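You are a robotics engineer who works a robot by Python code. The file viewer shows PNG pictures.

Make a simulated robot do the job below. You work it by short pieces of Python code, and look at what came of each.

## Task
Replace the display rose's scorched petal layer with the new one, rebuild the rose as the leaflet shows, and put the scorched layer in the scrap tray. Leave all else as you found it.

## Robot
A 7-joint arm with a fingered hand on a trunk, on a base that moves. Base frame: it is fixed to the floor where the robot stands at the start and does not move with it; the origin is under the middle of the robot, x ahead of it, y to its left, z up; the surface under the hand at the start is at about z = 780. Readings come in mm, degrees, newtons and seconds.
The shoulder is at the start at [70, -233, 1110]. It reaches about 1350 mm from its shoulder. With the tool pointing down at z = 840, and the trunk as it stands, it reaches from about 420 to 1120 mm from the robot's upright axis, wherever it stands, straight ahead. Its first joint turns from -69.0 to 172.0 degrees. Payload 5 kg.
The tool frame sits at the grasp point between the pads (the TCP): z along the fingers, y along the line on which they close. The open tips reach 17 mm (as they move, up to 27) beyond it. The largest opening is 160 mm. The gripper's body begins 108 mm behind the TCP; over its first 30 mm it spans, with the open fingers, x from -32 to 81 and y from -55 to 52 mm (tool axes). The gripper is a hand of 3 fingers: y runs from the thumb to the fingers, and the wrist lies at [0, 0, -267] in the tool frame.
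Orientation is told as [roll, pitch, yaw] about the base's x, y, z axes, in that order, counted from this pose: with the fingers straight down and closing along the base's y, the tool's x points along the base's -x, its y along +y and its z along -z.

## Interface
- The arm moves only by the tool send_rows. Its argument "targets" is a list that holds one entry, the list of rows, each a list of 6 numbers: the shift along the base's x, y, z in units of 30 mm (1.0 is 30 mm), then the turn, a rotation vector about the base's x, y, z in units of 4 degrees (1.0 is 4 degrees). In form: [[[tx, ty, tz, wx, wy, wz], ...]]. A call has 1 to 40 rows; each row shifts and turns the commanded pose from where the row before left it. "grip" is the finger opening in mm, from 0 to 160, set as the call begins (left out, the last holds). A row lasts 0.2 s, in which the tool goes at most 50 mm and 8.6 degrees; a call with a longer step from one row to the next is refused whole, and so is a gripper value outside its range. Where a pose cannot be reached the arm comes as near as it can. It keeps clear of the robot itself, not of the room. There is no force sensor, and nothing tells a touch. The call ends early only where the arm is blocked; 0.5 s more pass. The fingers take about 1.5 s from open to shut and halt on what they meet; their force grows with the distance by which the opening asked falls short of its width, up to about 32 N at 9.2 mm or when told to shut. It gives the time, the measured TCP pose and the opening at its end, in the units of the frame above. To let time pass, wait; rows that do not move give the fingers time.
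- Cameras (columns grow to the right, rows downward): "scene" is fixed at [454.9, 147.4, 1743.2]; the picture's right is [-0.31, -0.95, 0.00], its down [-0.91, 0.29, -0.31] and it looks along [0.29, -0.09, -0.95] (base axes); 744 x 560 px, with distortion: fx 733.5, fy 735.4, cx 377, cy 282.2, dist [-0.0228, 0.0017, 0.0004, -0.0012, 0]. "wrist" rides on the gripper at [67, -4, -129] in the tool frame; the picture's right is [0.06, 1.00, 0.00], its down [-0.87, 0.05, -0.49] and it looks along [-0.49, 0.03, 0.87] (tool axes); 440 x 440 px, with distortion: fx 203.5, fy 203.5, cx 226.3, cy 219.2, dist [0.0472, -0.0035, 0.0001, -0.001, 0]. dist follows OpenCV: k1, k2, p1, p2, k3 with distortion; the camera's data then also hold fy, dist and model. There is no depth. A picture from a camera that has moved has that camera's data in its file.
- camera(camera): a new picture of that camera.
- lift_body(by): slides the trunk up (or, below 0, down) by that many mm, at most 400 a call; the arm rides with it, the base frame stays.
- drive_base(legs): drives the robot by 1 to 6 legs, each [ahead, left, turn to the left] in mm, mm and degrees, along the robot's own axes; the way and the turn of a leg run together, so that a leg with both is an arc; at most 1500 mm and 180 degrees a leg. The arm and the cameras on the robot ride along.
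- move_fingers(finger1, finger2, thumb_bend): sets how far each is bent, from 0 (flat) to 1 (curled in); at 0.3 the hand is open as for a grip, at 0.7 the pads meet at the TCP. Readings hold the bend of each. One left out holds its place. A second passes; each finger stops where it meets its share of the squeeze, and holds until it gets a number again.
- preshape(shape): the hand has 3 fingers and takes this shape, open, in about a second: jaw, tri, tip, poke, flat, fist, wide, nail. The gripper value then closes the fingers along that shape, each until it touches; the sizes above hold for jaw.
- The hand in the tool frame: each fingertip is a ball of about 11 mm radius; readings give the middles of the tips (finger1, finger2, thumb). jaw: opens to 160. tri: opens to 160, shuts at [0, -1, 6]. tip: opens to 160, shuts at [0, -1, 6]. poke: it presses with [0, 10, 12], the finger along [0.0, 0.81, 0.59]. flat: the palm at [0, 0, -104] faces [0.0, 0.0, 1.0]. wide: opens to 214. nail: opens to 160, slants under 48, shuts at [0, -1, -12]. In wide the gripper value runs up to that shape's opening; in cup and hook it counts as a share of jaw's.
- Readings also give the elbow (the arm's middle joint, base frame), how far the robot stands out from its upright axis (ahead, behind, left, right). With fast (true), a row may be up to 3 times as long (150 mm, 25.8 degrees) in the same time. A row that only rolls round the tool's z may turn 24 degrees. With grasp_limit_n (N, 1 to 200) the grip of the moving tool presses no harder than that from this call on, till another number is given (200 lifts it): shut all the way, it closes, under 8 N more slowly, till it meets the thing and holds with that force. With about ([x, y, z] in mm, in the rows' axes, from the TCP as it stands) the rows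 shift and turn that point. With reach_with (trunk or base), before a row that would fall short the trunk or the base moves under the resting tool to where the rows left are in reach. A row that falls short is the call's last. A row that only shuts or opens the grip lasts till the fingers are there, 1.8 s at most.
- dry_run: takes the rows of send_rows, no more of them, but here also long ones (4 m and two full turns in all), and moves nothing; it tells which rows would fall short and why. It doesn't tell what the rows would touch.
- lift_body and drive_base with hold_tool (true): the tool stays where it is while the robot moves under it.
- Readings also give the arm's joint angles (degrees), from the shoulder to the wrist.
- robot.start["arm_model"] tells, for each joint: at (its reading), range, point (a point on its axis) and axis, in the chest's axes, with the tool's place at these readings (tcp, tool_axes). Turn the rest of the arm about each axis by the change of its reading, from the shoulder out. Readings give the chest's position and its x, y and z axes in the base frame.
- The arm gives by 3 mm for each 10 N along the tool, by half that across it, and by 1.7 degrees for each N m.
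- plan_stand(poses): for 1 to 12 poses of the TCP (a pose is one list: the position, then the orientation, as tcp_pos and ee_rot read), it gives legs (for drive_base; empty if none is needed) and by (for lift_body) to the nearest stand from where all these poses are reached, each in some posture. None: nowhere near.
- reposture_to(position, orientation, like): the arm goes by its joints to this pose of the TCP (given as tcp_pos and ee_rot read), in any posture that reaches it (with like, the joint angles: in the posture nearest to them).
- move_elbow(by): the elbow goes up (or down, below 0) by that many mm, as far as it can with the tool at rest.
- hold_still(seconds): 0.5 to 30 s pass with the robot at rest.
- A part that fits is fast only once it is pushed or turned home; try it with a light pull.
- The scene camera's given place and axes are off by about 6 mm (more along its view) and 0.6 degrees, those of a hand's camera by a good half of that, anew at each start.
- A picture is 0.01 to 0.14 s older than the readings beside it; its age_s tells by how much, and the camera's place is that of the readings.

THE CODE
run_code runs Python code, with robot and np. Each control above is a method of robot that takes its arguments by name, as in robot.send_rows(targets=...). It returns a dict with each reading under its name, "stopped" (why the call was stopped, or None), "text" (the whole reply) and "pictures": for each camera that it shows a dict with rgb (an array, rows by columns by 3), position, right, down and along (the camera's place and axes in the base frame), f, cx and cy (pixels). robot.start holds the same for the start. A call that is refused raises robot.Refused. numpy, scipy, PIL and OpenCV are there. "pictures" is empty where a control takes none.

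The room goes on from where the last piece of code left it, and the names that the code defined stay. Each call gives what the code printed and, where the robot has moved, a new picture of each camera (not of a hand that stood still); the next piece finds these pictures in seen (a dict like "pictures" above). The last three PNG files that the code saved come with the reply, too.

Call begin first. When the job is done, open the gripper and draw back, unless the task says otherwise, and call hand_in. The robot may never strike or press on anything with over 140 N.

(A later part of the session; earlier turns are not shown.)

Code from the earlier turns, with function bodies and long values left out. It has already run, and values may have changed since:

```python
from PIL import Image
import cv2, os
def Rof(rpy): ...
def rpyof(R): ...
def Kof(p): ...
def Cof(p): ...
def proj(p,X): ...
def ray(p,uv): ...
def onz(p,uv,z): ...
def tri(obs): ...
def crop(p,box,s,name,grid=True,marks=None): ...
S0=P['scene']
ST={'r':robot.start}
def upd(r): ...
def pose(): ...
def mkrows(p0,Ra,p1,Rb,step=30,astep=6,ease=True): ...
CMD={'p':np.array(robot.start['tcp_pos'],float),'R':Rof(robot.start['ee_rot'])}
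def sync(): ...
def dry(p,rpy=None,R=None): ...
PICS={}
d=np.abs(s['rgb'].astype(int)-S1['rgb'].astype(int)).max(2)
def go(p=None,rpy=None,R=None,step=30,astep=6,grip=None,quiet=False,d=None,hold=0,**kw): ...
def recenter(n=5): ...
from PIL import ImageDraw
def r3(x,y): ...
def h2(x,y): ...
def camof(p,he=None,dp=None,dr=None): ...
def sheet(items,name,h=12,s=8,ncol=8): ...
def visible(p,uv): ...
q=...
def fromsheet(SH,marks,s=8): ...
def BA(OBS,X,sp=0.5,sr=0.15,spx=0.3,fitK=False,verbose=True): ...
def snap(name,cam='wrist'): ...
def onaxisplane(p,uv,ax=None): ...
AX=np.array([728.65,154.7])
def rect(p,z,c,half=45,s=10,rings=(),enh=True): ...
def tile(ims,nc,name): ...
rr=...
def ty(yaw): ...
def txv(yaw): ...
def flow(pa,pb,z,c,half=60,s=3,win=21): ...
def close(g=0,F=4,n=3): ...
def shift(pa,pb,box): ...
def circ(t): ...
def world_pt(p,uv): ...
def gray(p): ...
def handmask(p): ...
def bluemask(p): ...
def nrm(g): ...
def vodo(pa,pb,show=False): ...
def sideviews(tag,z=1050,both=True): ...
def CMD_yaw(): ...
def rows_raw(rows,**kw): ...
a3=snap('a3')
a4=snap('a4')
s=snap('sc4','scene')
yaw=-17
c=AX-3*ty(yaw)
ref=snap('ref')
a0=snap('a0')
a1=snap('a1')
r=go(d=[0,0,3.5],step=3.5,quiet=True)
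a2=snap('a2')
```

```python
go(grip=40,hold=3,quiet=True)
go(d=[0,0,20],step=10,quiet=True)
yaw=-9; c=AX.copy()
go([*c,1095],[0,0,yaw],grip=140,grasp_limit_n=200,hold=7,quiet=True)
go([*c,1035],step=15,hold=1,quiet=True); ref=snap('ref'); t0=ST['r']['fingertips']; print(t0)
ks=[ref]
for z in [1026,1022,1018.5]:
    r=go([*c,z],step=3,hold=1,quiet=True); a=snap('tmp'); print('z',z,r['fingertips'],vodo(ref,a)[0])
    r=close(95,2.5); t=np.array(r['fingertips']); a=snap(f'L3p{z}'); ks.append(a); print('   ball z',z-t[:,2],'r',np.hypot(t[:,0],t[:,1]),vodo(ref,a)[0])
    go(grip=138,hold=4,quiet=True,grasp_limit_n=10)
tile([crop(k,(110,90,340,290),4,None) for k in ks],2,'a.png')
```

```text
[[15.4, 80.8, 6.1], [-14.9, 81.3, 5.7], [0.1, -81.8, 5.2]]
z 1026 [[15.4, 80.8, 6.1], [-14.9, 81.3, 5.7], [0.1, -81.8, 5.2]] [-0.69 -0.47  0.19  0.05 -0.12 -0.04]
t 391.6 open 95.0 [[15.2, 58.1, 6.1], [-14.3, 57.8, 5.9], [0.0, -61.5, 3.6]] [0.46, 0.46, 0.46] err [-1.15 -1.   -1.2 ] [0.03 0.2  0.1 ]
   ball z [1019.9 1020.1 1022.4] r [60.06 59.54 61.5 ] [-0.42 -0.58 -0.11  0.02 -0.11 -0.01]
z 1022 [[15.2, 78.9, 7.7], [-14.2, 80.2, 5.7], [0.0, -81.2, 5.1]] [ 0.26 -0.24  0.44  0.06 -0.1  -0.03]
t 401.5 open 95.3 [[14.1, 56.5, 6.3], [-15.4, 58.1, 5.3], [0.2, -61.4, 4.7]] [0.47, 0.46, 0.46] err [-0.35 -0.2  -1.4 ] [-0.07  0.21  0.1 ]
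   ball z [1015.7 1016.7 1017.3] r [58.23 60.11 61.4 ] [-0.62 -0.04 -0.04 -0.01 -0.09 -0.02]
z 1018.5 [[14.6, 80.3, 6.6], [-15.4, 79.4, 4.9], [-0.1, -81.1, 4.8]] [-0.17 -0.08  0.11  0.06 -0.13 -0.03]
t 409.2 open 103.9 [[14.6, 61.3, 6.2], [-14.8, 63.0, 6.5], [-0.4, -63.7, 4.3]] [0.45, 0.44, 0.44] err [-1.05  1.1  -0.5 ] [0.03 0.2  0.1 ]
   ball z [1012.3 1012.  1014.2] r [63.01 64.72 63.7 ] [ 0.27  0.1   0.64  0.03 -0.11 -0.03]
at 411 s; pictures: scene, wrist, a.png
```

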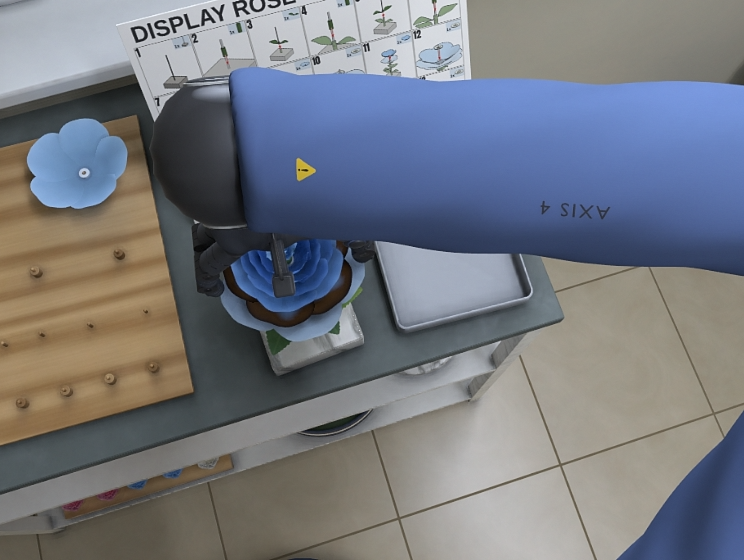

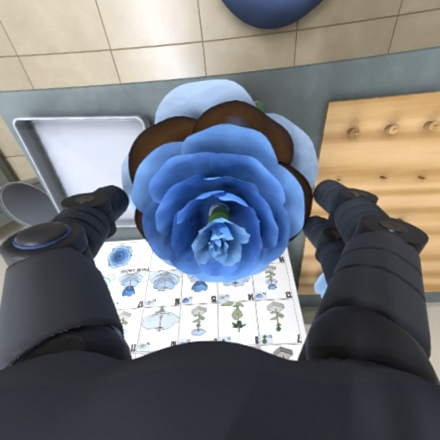

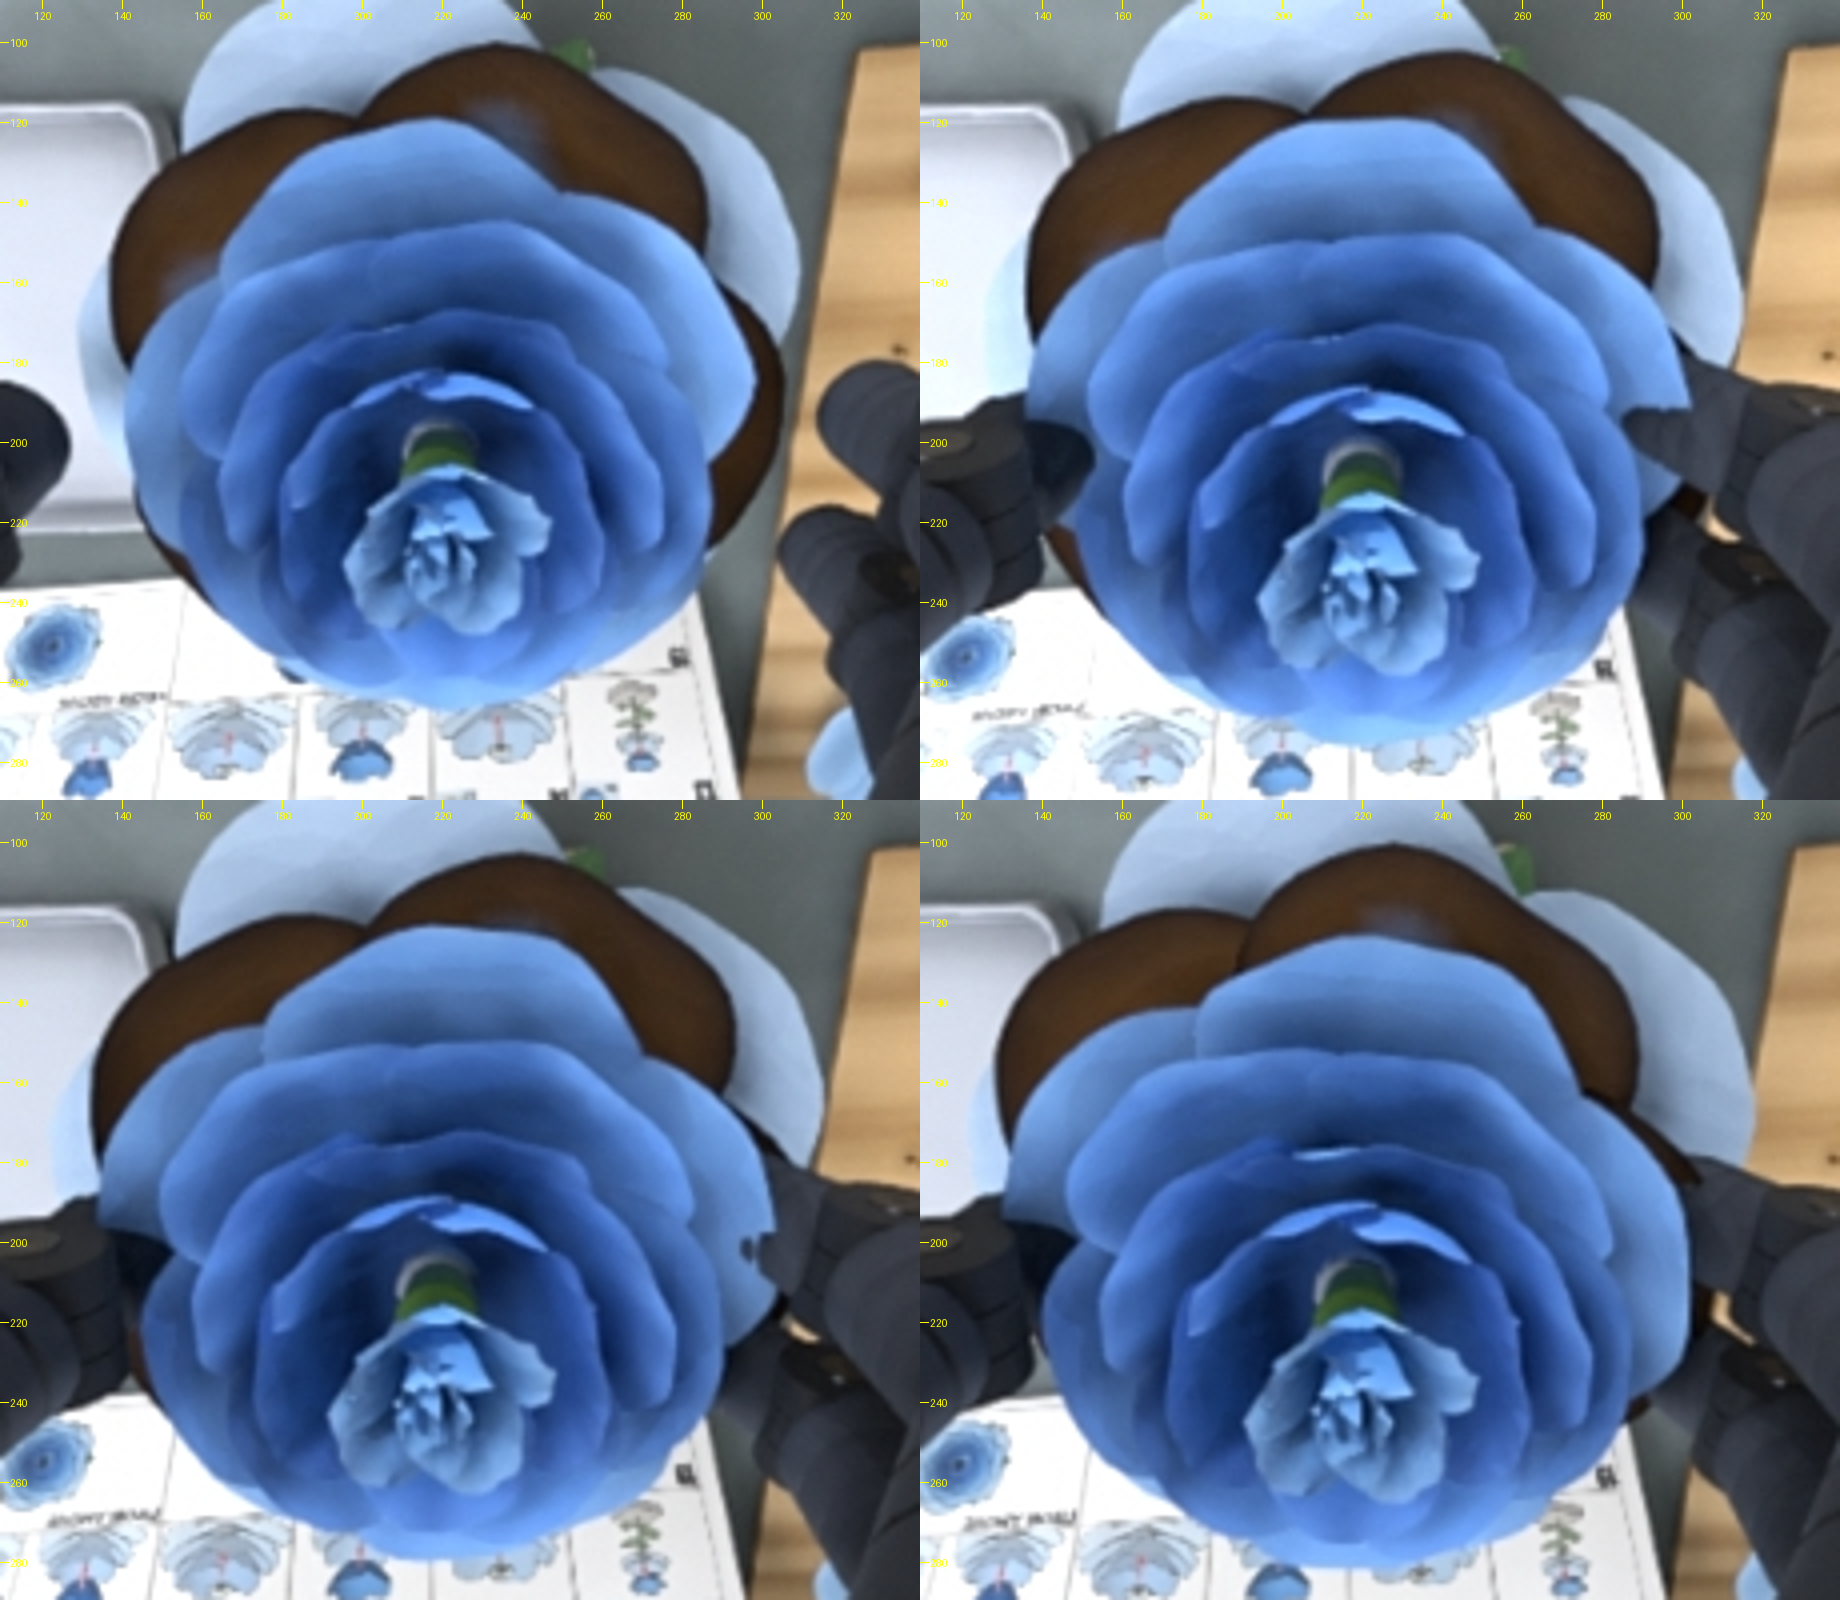

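```python
def topview(tag,z=1015,rings=(50,63,76),half=90,s=5,zc=1100):
    p=CMD['p']
    if p[2]<1095: go([p[0],p[1],1100],step=15,quiet=True)
    go([790,155,zc],[0,0,0],hold=2,astep=8,quiet=True); a=snap('tc_'+tag)
    return rect(a,z,AX,half,s,rings,enh=False)
im=topview('e',1018); im.save('a.png')
rect(PICS['tc_e'],1050,AX,55,8,(26,38,50),enh=False).save('b.png')
```

```text
at 414 s; pictures: scene, wrist, a.png, b.png
```

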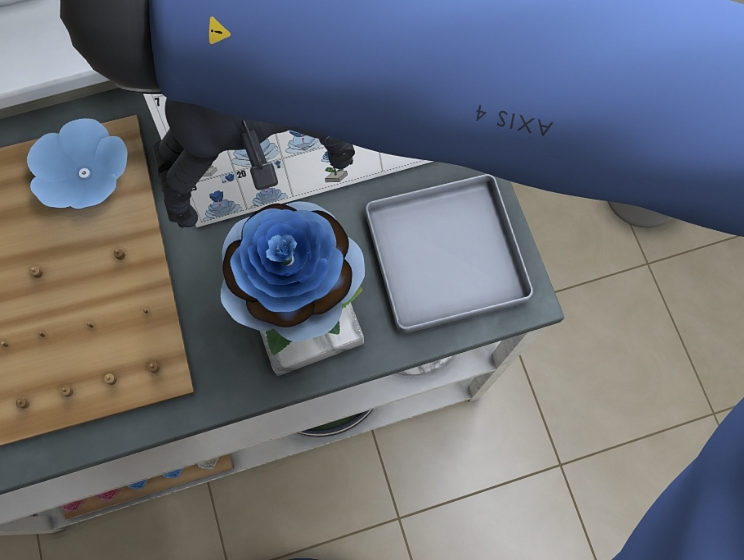

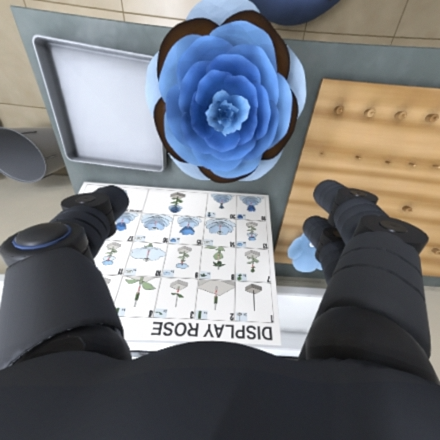

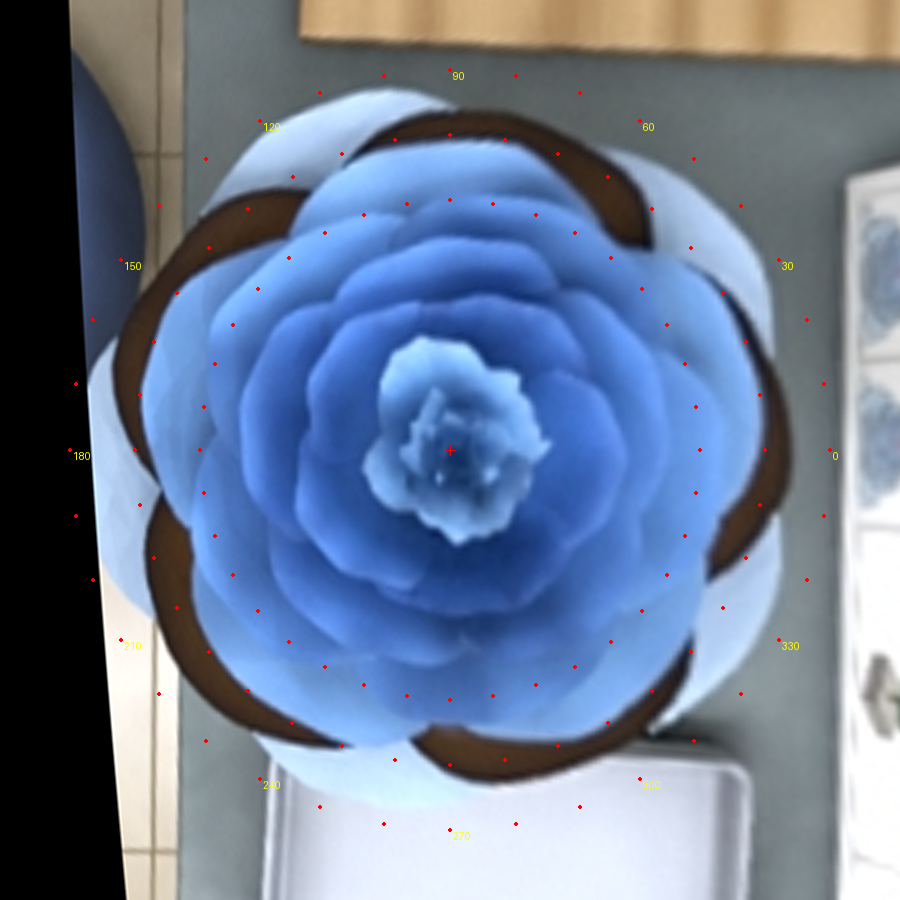

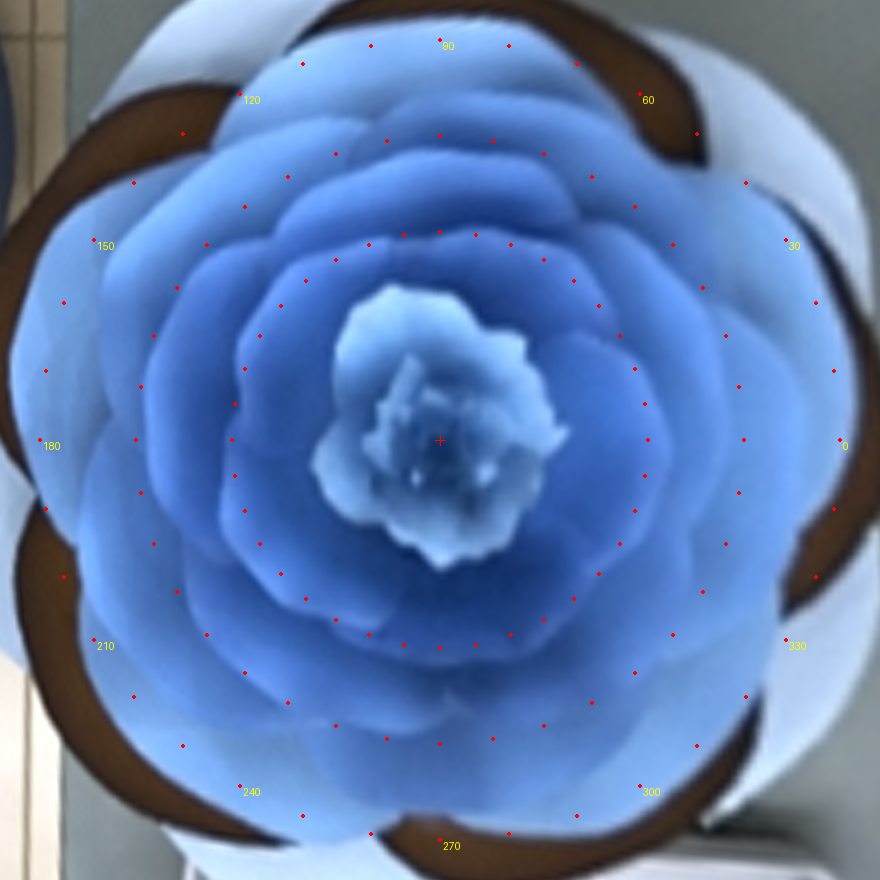

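```python
r=upd(robot.move_fingers(finger1=0.0,finger2=0.0,thumb_bend=0.6)); print(r['fingertips'],r['bend'])
TH=np.array([0,r['fingertips'][2][1],4.9])
def thumb_at(ang,rad,z,**kw):
    yaw=((ang+90+90)%360)-90
    R=Rof([0,0,yaw]); b=np.r_[AX+rad*np.array([np.cos(np.radians(ang)),np.sin(np.radians(ang))]),z]
    return go(b-R@TH,R=R,**kw)
thumb_at(305,78,1100,astep=8)
thumb_at(305,78,1020,step=15,hold=1)
snap('sp','scene')
```

```text
[[16.0, 103.9, -2.6], [-15.0, 103.2, -2.5], [0.2, -49.8, 10.9]] [0.2, 0.21, 0.36]
t 417.0 cmd [ 744.82  131.6  1104.9 ] rot [-0.2, -0.2, 35.2] open 154.0 err [ 1.78 -0.8  -0.8 ] [-0.05 -0.28  0.2 ]
t 418.9 cmd [ 744.82  131.6  1024.9 ] rot [-0.4, -0.2, 35.0] open 156.3 err [-0.12  0.9  -1.8 ] [-0.21 -0.39 -0.  ]
at 419 s; pictures: scene, wrist
```

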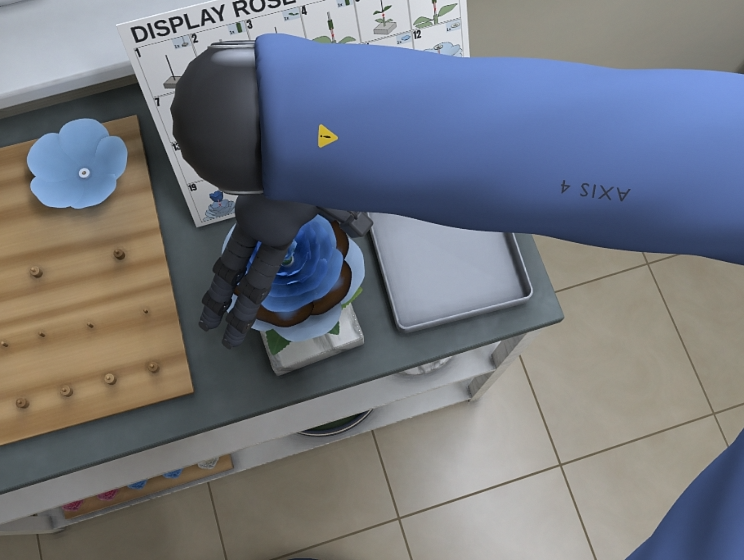

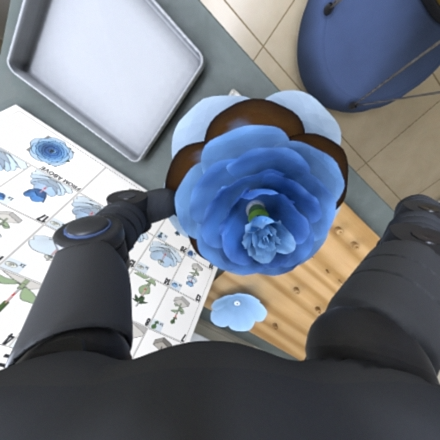

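```python
r=ST['r']; print(r['fingertips'],r['bend'])
def tipsW(r=None):
    r=r or ST['r']; t=np.array(r['fingertips']); Wp=CMD['p']+t@CMD['R'].T
    d=Wp[:,:2]-AX; return np.c_[np.degrees(np.arctan2(d[:,1],d[:,0]))%360,np.hypot(d[:,0],d[:,1]),Wp[:,2]]
print(tipsW())
a=snap('tmp'); 
tile([rect(PICS['tc_e'],1018,AX,90,5,(50,63,76),enh=False),rect(a,1018,AX,90,5,(50,63,76),enh=False)],2,'a.png')
```

```text
[[15.3, 125.9, -15.9], [-14.5, 126.8, -15.6], [0.0, -42.1, 7.0]] [0.01, 0.0, 0.34]
[[ 133.9    98.89 1040.8 ]
 [ 116.63   99.66 1040.5 ]
 [ 305.     70.3  1017.9 ]]
at 419 s; pictures: a.png
```

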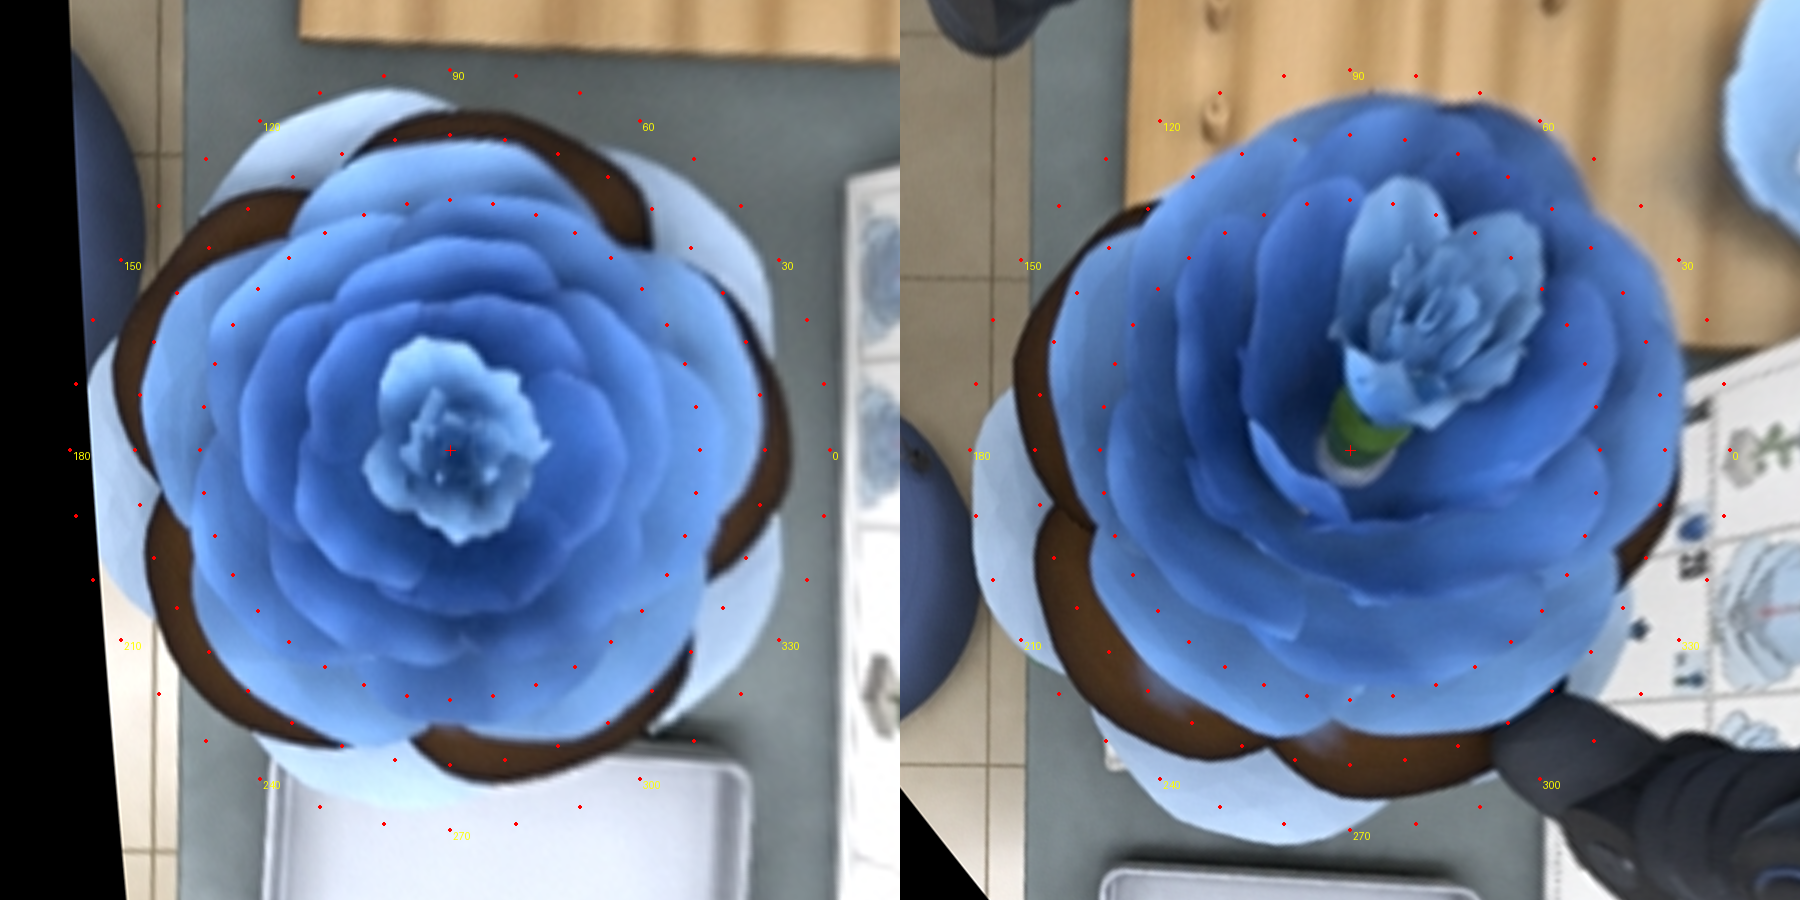

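```python
r=upd(robot.hold_still(seconds=1)); print(r['fingertips'],r['bend'])
TH=np.array([0,-42.1,7.0])
S=snap('sp','scene'); crop(S,(200,190,380,360),5,'b.png')
def sc_move(A,B,boxes):
    return np.array([shift(A,B,b)[:2] for b in boxes])
BOX=[(316,272,338,296),(270,300,306,314),(322,240,344,264),(290,318,320,334)]
def probe_in(ang,z,r0=72,r1=50,dr=1.5,thr=0.5):
    thumb_at(ang,r0,z,step=5,hold=1,quiet=True); A=snap('spA','scene'); w0=snap('wA'); out=[]
    for rad in np.arange(r0-dr,r1,-dr):
        thumb_at(ang,rad,z,step=5,hold=0,quiet=True); B=snap('spB','scene'); m=sc_move(A,B,BOX); out.append((rad,np.round(np.hypot(*m.T),2)))
        if np.hypot(*m.T)[:3].max()>thr: break
    w=snap('wB')
    print(ang,z,'last:',out[-3:],m.ravel(),ST['r']['fingertips'][2]); thumb_at(ang,r0,z,step=5,quiet=True); return w
w=probe_in(305,1018)
crop(w,(110,90,360,290),4,'a.png')
```

```text
[[15.3, 125.9, -15.9], [-14.5, 126.8, -15.6], [0.0, -42.1, 7.0]] [0.01, 0.0, 0.34]
305 1018 last: [(np.float64(70.5), array([0.53, 0.06, 0.08, 0.08]))] [-0.47  0.24 -0.03 -0.05 -0.08 -0.01 -0.08  0.  ] [-0.1, -43.1, 5.6]
at 423 s; pictures: scene, wrist, b.png, a.png
```

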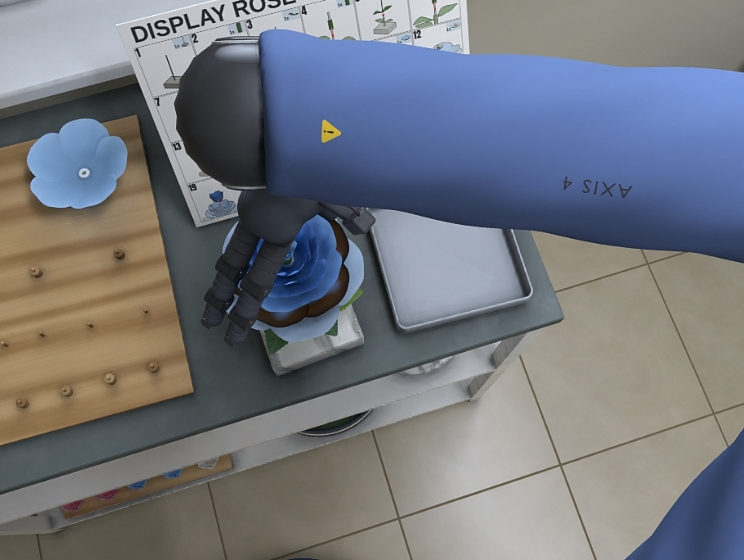

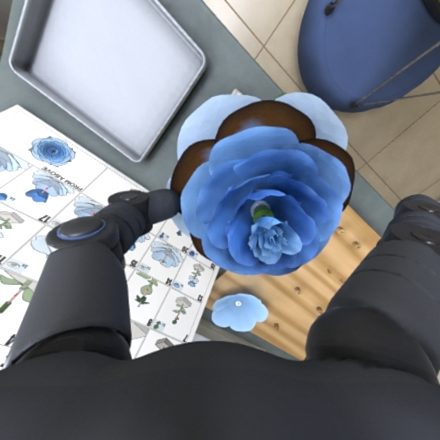

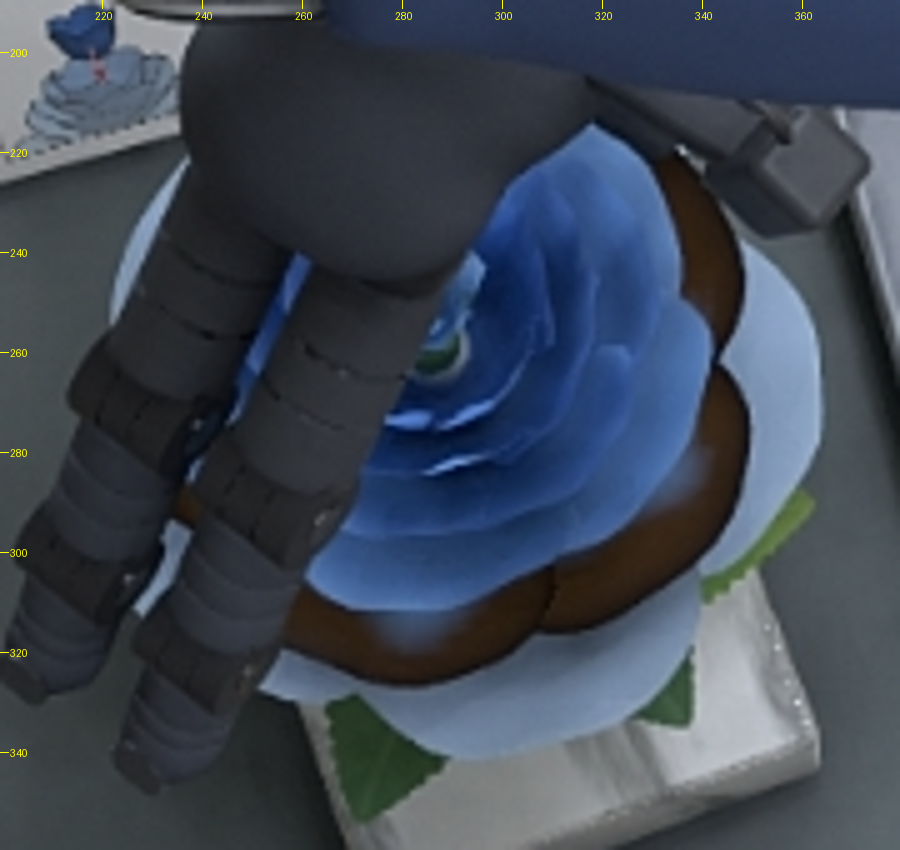

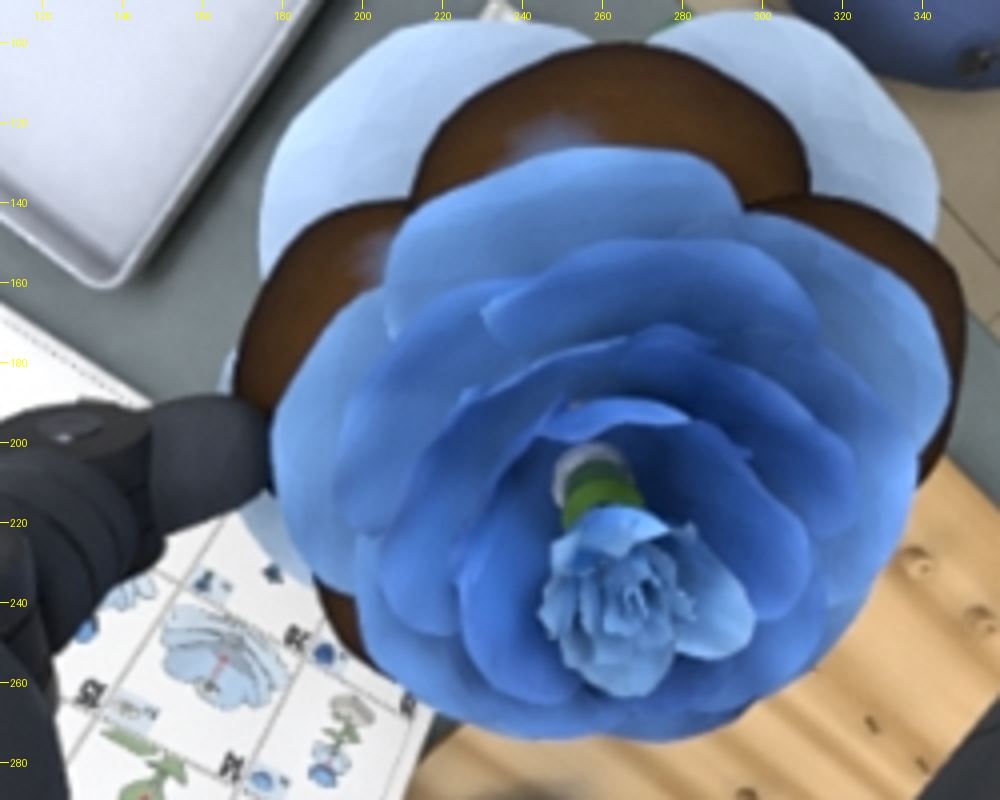

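```python
n=snap('now')
print(PICS['tmp']['cp'],n['cp'],PICS['wA']['cp'],PICS['wB']['cp'])
print(vodo(PICS['tmp'],n,show=True)); print(vodo(PICS['wA'],n)); print(vodo(PICS['wA'],PICS['wB']))
print(shift(PICS['tmp'],n,(115,140,150,170)),shift(PICS['tmp'],n,(250,225,285,260)),shift(PICS['tmp'],n,(200,92,300,125)))
tile([crop(k,(110,80,370,300),3.5,None) for k in [PICS['tmp'],n]],2,'a.png')
```

```text
[ 744.82  131.6  1024.9 ] [ 745.8   130.21 1025.  ] [ 745.8   130.21 1025.  ] [ 744.94  131.44 1025.  ]
(array([ 0.79, -0.31, -0.15,  0.  ,  0.02, -0.01]), np.float64(0.07427928227103564), 164)
(array([ 0.75, -0.61, -0.85, -0.03, -0.01, -0.03]), np.float64(0.07085499237524573), 165)
(array([ 0.23, -0.82, -0.38, -0.02, -0.01,  0.02]), np.float64(0.046374815322053564), 168)
[ 1.39 -0.13  1.  ] [ 4.44 -0.24  0.97] [7.55 0.51 0.98]
at 423 s; pictures: c.png, a.png
```

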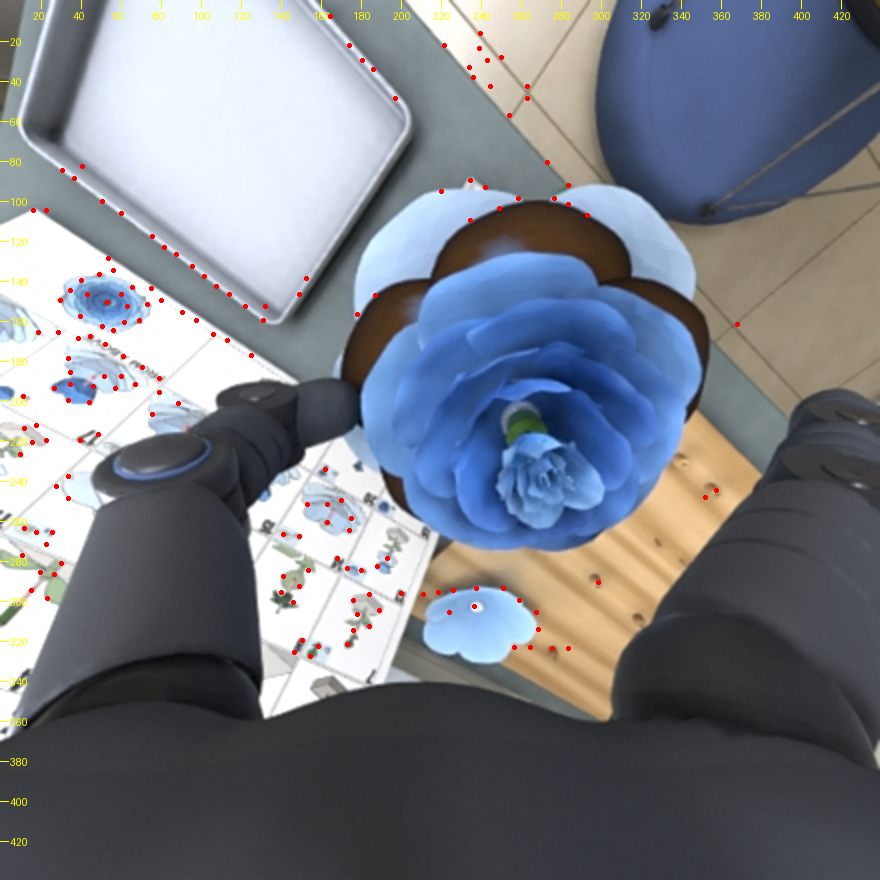

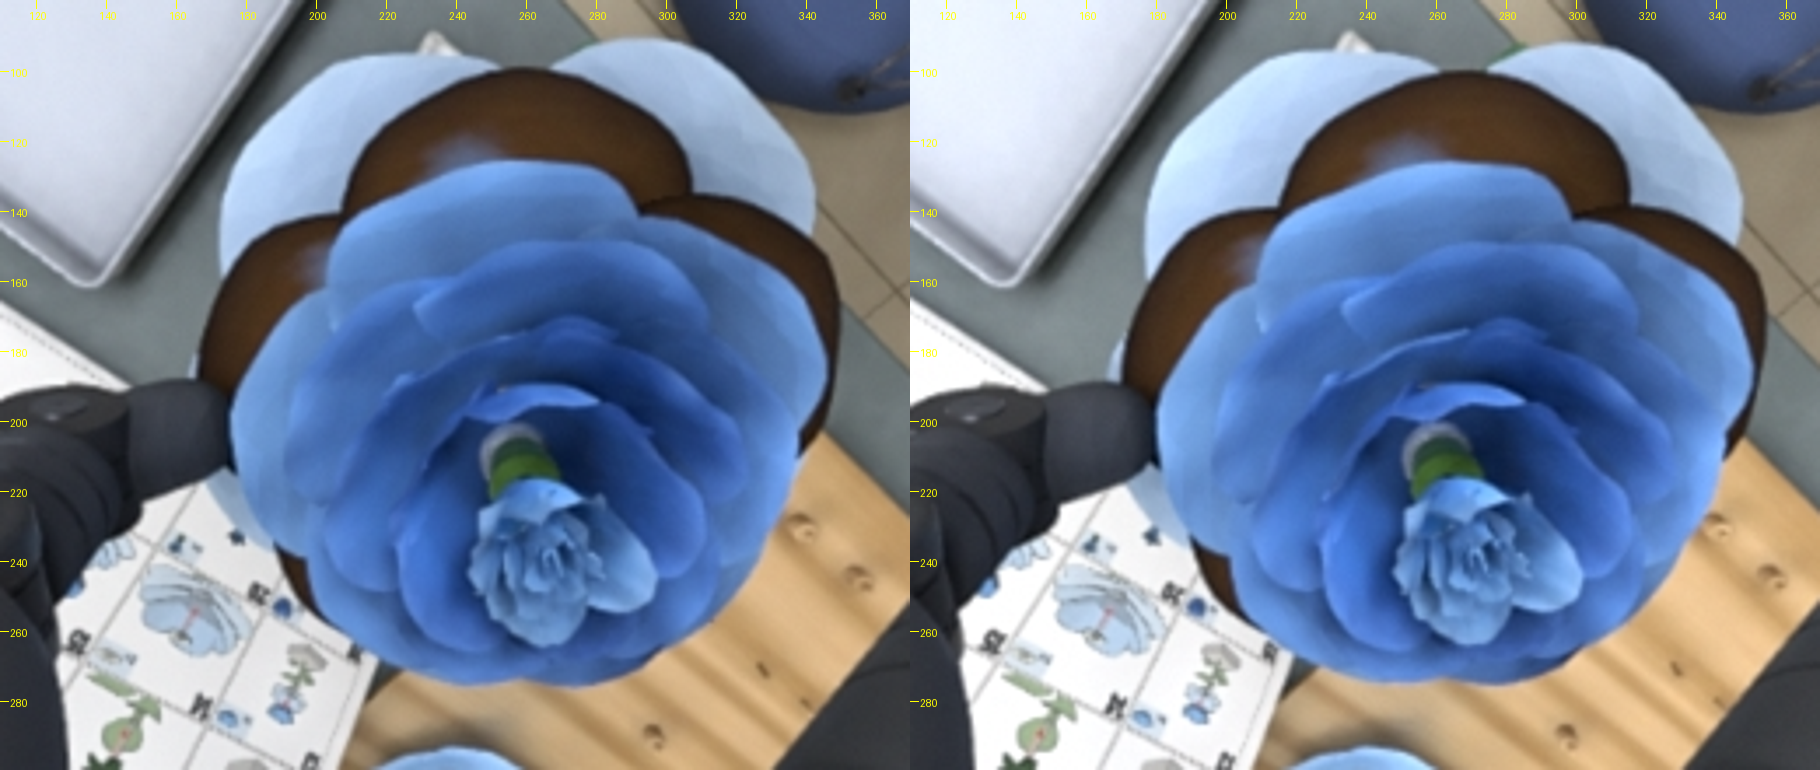

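```python
go(d=[0,0,10],step=5,quiet=True); go([CMD['p'][0],CMD['p'][1],1110],step=15,quiet=True)
upd(robot.preshape(shape='jaw'))
go([790,155,1110],[0,0,0],astep=8,quiet=True)
def pj(p,Pw):
    Xc=(Pw-p['position'])@Cof(p).T; x=Xc[...,0]/Xc[...,2];y=Xc[...,1]/Xc[...,2]; r2=x*x+y*y; k=p['dist']; f=1+k[0]*r2+k[1]*r2*r2
    return np.stack([p['f']*(x*f+2*k[2]*x*y+k[3]*(r2+2*x*x))+p['cx'], p['fy']*(y*f+k[2]*(r2+2*y*y)+2*k[3]*x*y)+p['cy']],-1)
def sweep(refk,ks,zs,ax,half=90,s=3,zref=1020,sig=2.5):
    p0=PICS[refk]; n=int(2*half*s); g=(np.arange(n)+.5)/s-half
    XX,YY=np.meshgrid(ax[0]+g,ax[1]-g); P0=np.dstack([XX,YY,np.full_like(XX,zref)]); o=p0['position']
    def feat(p):
        a=np.log(p['rgb'].astype(np.float32)+20); return a
    def samp(p,Pw):
        uv=pj(p,Pw).astype(np.float32); a=cv2.remap(feat(p),uv[...,0],uv[...,1],cv2.INTER_CUBIC); return a-cv2.GaussianBlur(a,(0,0),2*s)
    A=samp(p0,P0); bl=lambda x:cv2.GaussianBlur(x,(0,0),sig*s); AA=bl((A*A).sum(2)); sc=[]
    for z in zs:
        Pw=o+(P0-o)*((z-o[2])/(zref-o[2])); t=0
        for k in ks:
            B=samp(PICS[k],Pw); t=t+np.maximum(bl((A*B).sum(2))/np.sqrt(AA*bl((B*B).sum(2))+1e-7),0)**2
        sc.append(t/len(ks))
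    sc=np.array(sc); Z=np.array(zs)[sc.argmax(0)]; Pw=o+(P0-o)*((Z-o[2])/(zref-o[2]))[...,None]
    uv=pj(p0,P0).astype(np.float32); F=cv2.remap(feat(p0),uv[...,0],uv[...,1],cv2.INTER_CUBIC); F=cv2.GaussianBlur(F,(0,0),1.5)
    gm=np.sqrt((cv2.Sobel(F,cv2.CV_32F,1,0)**2+cv2.Sobel(F,cv2.CV_32F,0,1)**2).sum(2))
    return Pw,sc.max(0),gm
Pw,sc,gm=sweep('tc',['t0','t90','t180','t270'],np.arange(970,1072,1.),AX)
import matplotlib; matplotlib.use('Agg'); import matplotlib.pyplot as plt
m=(sc>0.45)&(gm>0.18)&(Pw[...,2]>970.5)
d=Pw[m][:,:2]-AX; rr=np.hypot(*d.T); an=np.degrees(np.arctan2(d[:,1],d[:,0]))%360
fig,ax_=plt.subplots(1,2,figsize=(18,9)); ax_[0].scatter(rr,Pw[m][:,2]+np.random.uniform(-.5,.5,m.sum()),c=an,s=2,cmap='hsv'); ax_[0].set_aspect('equal'); ax_[0].grid(); ax_[0].set_xticks(range(0,100,5)); ax_[0].set_yticks(range(970,1072,5))
q=ax_[1].scatter(d[:,0],d[:,1],c=Pw[m][:,2],s=2,cmap='nipy_spectral'); plt.colorbar(q); ax_[1].set_aspect('equal'); plt.tight_layout(); plt.savefig('a.png',dpi=90); plt.close()
```

```text
Traceback (most recent call last):
  File "code55", line 26, in <module>
    import matplotlib; matplotlib.use('Agg'); import matplotlib.pyplot as plt
    ^^^^^^^^^^^^^^^^^
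ModuleNotFoundError: No module named 'matplotlib'
at 428 s; pictures: scene, wrist
```

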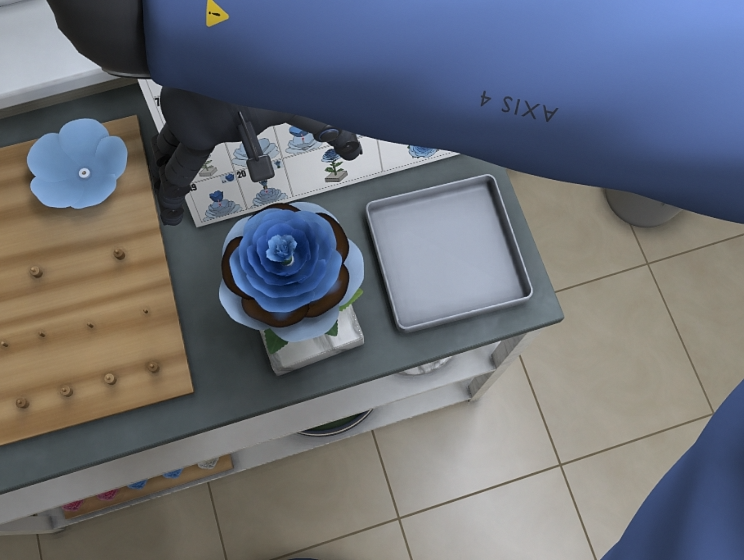

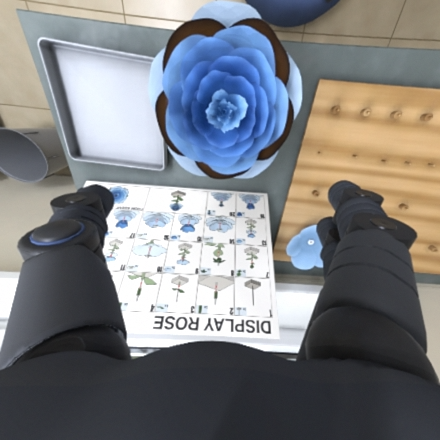

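```python
import colorsys
def plot_cloud(Pw,sc,gm,ax,zs,name,st=0.45,gt=0.18):
    m=(sc>st)&(gm>gt)&(Pw[...,2]>zs[0]+.5)&(Pw[...,2]<zs[1]-.5)
    d=Pw[m][:,:2]-ax; rr=np.hypot(*d.T); an=np.degrees(np.arctan2(d[:,1],d[:,0]))%360; zz=Pw[m][:,2]
    im=Image.new('RGB',(1800,950),'white'); D=ImageDraw.Draw(im); k=9
    for r_ in range(0,100,10): D.line([40+r_*k,0,40+r_*k,940],fill=(200,200,200)); D.text((42+r_*k,930),str(r_),fill=0)
    for z_ in range(int(zs[0]),int(zs[1]),5): D.line([40,920-(z_-zs[0])*k,900,920-(z_-zs[0])*k],fill=(200,200,200)); D.text((5,915-(z_-zs[0])*k),str(z_),fill=0)
    for r_,a_,z_,dd in zip(rr,an,zz,d):
        c_=tuple(int(220*x) for x in colorsys.hsv_to_rgb(a_/360,1,1)); x=40+r_*k;y=920-(z_+np.random.uniform(-.5,.5)-zs[0])*k
        if x<900: D.point([x,y],fill=c_)
        c_=tuple(int(220*x) for x in colorsys.hsv_to_rgb((z_-zs[0])/(zs[1]-zs[0]),1,1)); x=1350+dd[0]*5;y=470-dd[1]*5; D.ellipse([x-1,y-1,x+1,y+1],fill=c_)
    im.save(name)
plot_cloud(Pw,sc,gm,AX,(970,1071),'a.png',0.35,0.12)
```

```text
at 428 s; pictures: a.png
```

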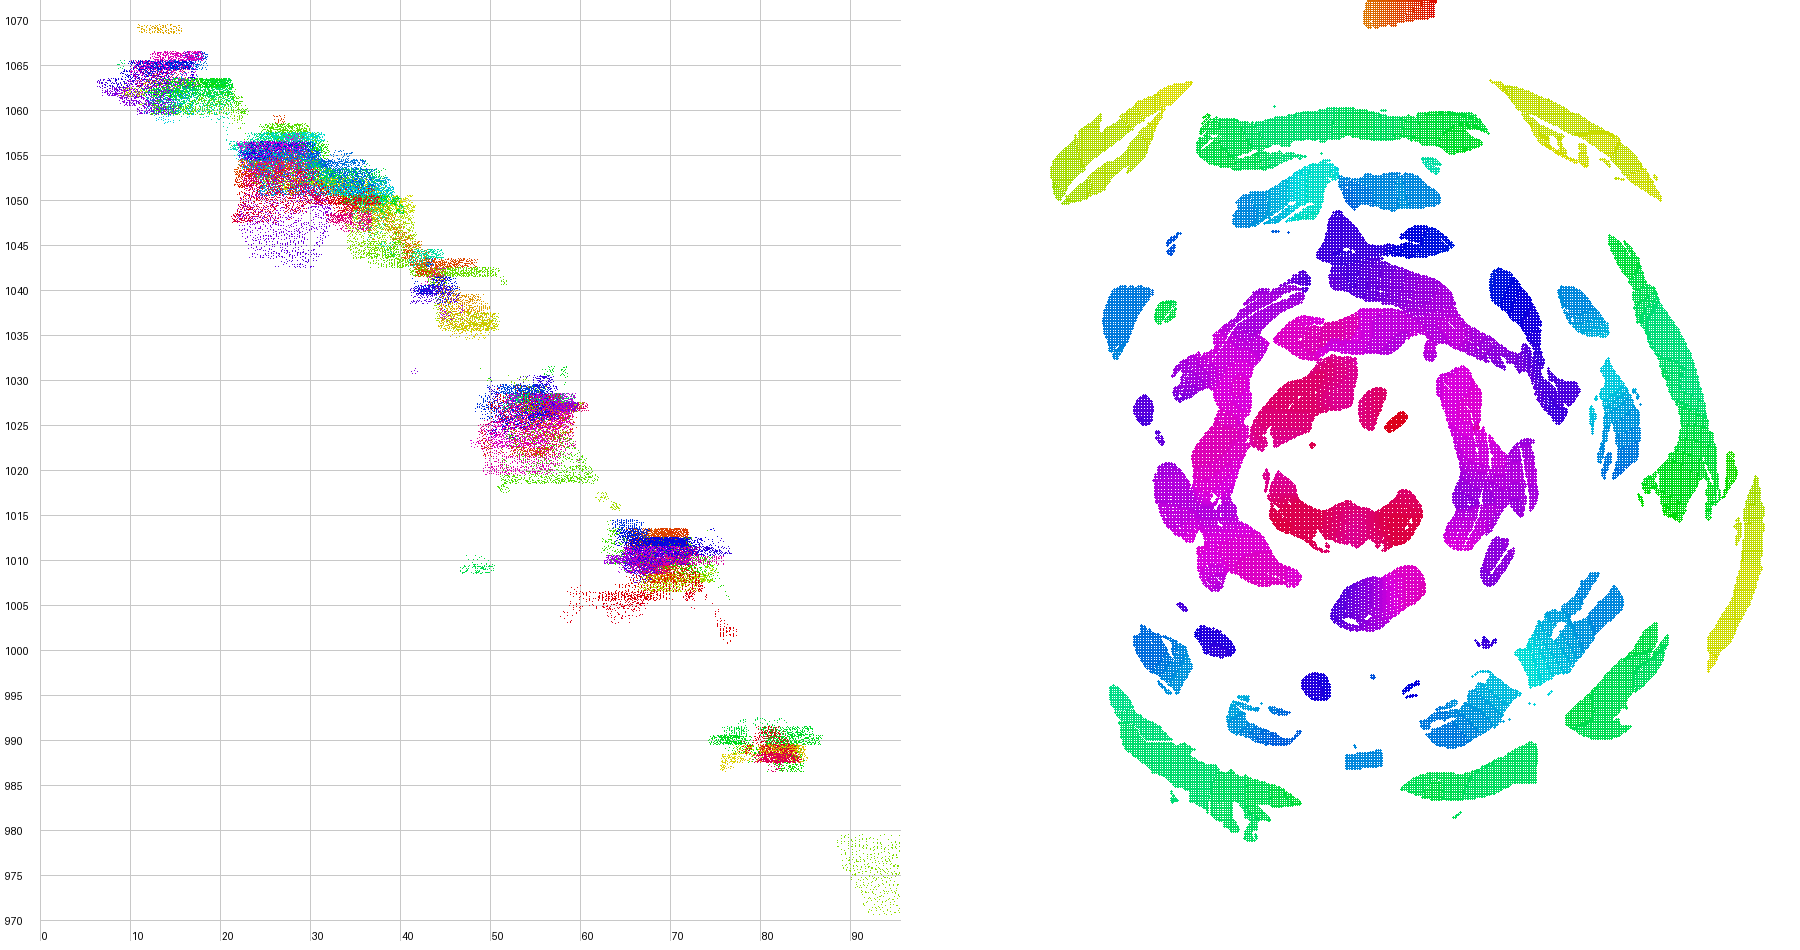

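```python
RIM={1:(81,989),2:(70,1011),3:(58.5,1028),4:(46,1042),5:(36,1051),6:(26,1056)}
def polar(p,ax=None,dz=0,rmin=10,rmax=92,sa=4,sr=8,prof=None):
    """unwrapped view on the cone of rims: x=angle, y=radius"""
    ax=AX if ax is None else ax
    rs=np.arange(rmax,rmin,-1/sr); an=np.radians(np.arange(0,400,1/sa))
    pr=prof or sorted(RIM.values()); zz=np.interp(rs,[a for a,b in pr],[b for a,b in pr])+dz
    Pw=np.dstack([ax[0]+rs[:,None]*np.cos(an),ax[1]+rs[:,None]*np.sin(an),zz[:,None]+0*an]); uv=pj(p,Pw).astype(np.float32)
    a=cv2.remap(p['rgb'],uv[...,0],uv[...,1],cv2.INTER_CUBIC).astype(np.float32); a=np.clip(a+1.0*(a-cv2.GaussianBlur(a,(0,0),20)),0,255).astype(np.uint8)
    im=Image.fromarray(a); d=ImageDraw.Draw(im)
    for t in range(0,400,10):
        d.line([t*sa,0,t*sa,8],fill=(255,255,0)); d.line([t*sa,im.size[1]-8,t*sa,im.size[1]],fill=(255,255,0))
        if t%20==0: d.text((t*sa+2,10),str(t),fill=(255,0,0)); d.text((t*sa+2,im.size[1]-22),str(t),fill=(255,255,0))
    for r_ in range(int(rmin//10*10+10),int(rmax),10): d.text((2,(rmax-r_)*sr-5),'-%d'%r_,fill=(255,0,0))
    return im
a=snap('tc_f')
tile([polar(PICS['tc']),polar(a)],1,'a.png')
```

```text
at 428 s; pictures: a.png
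```

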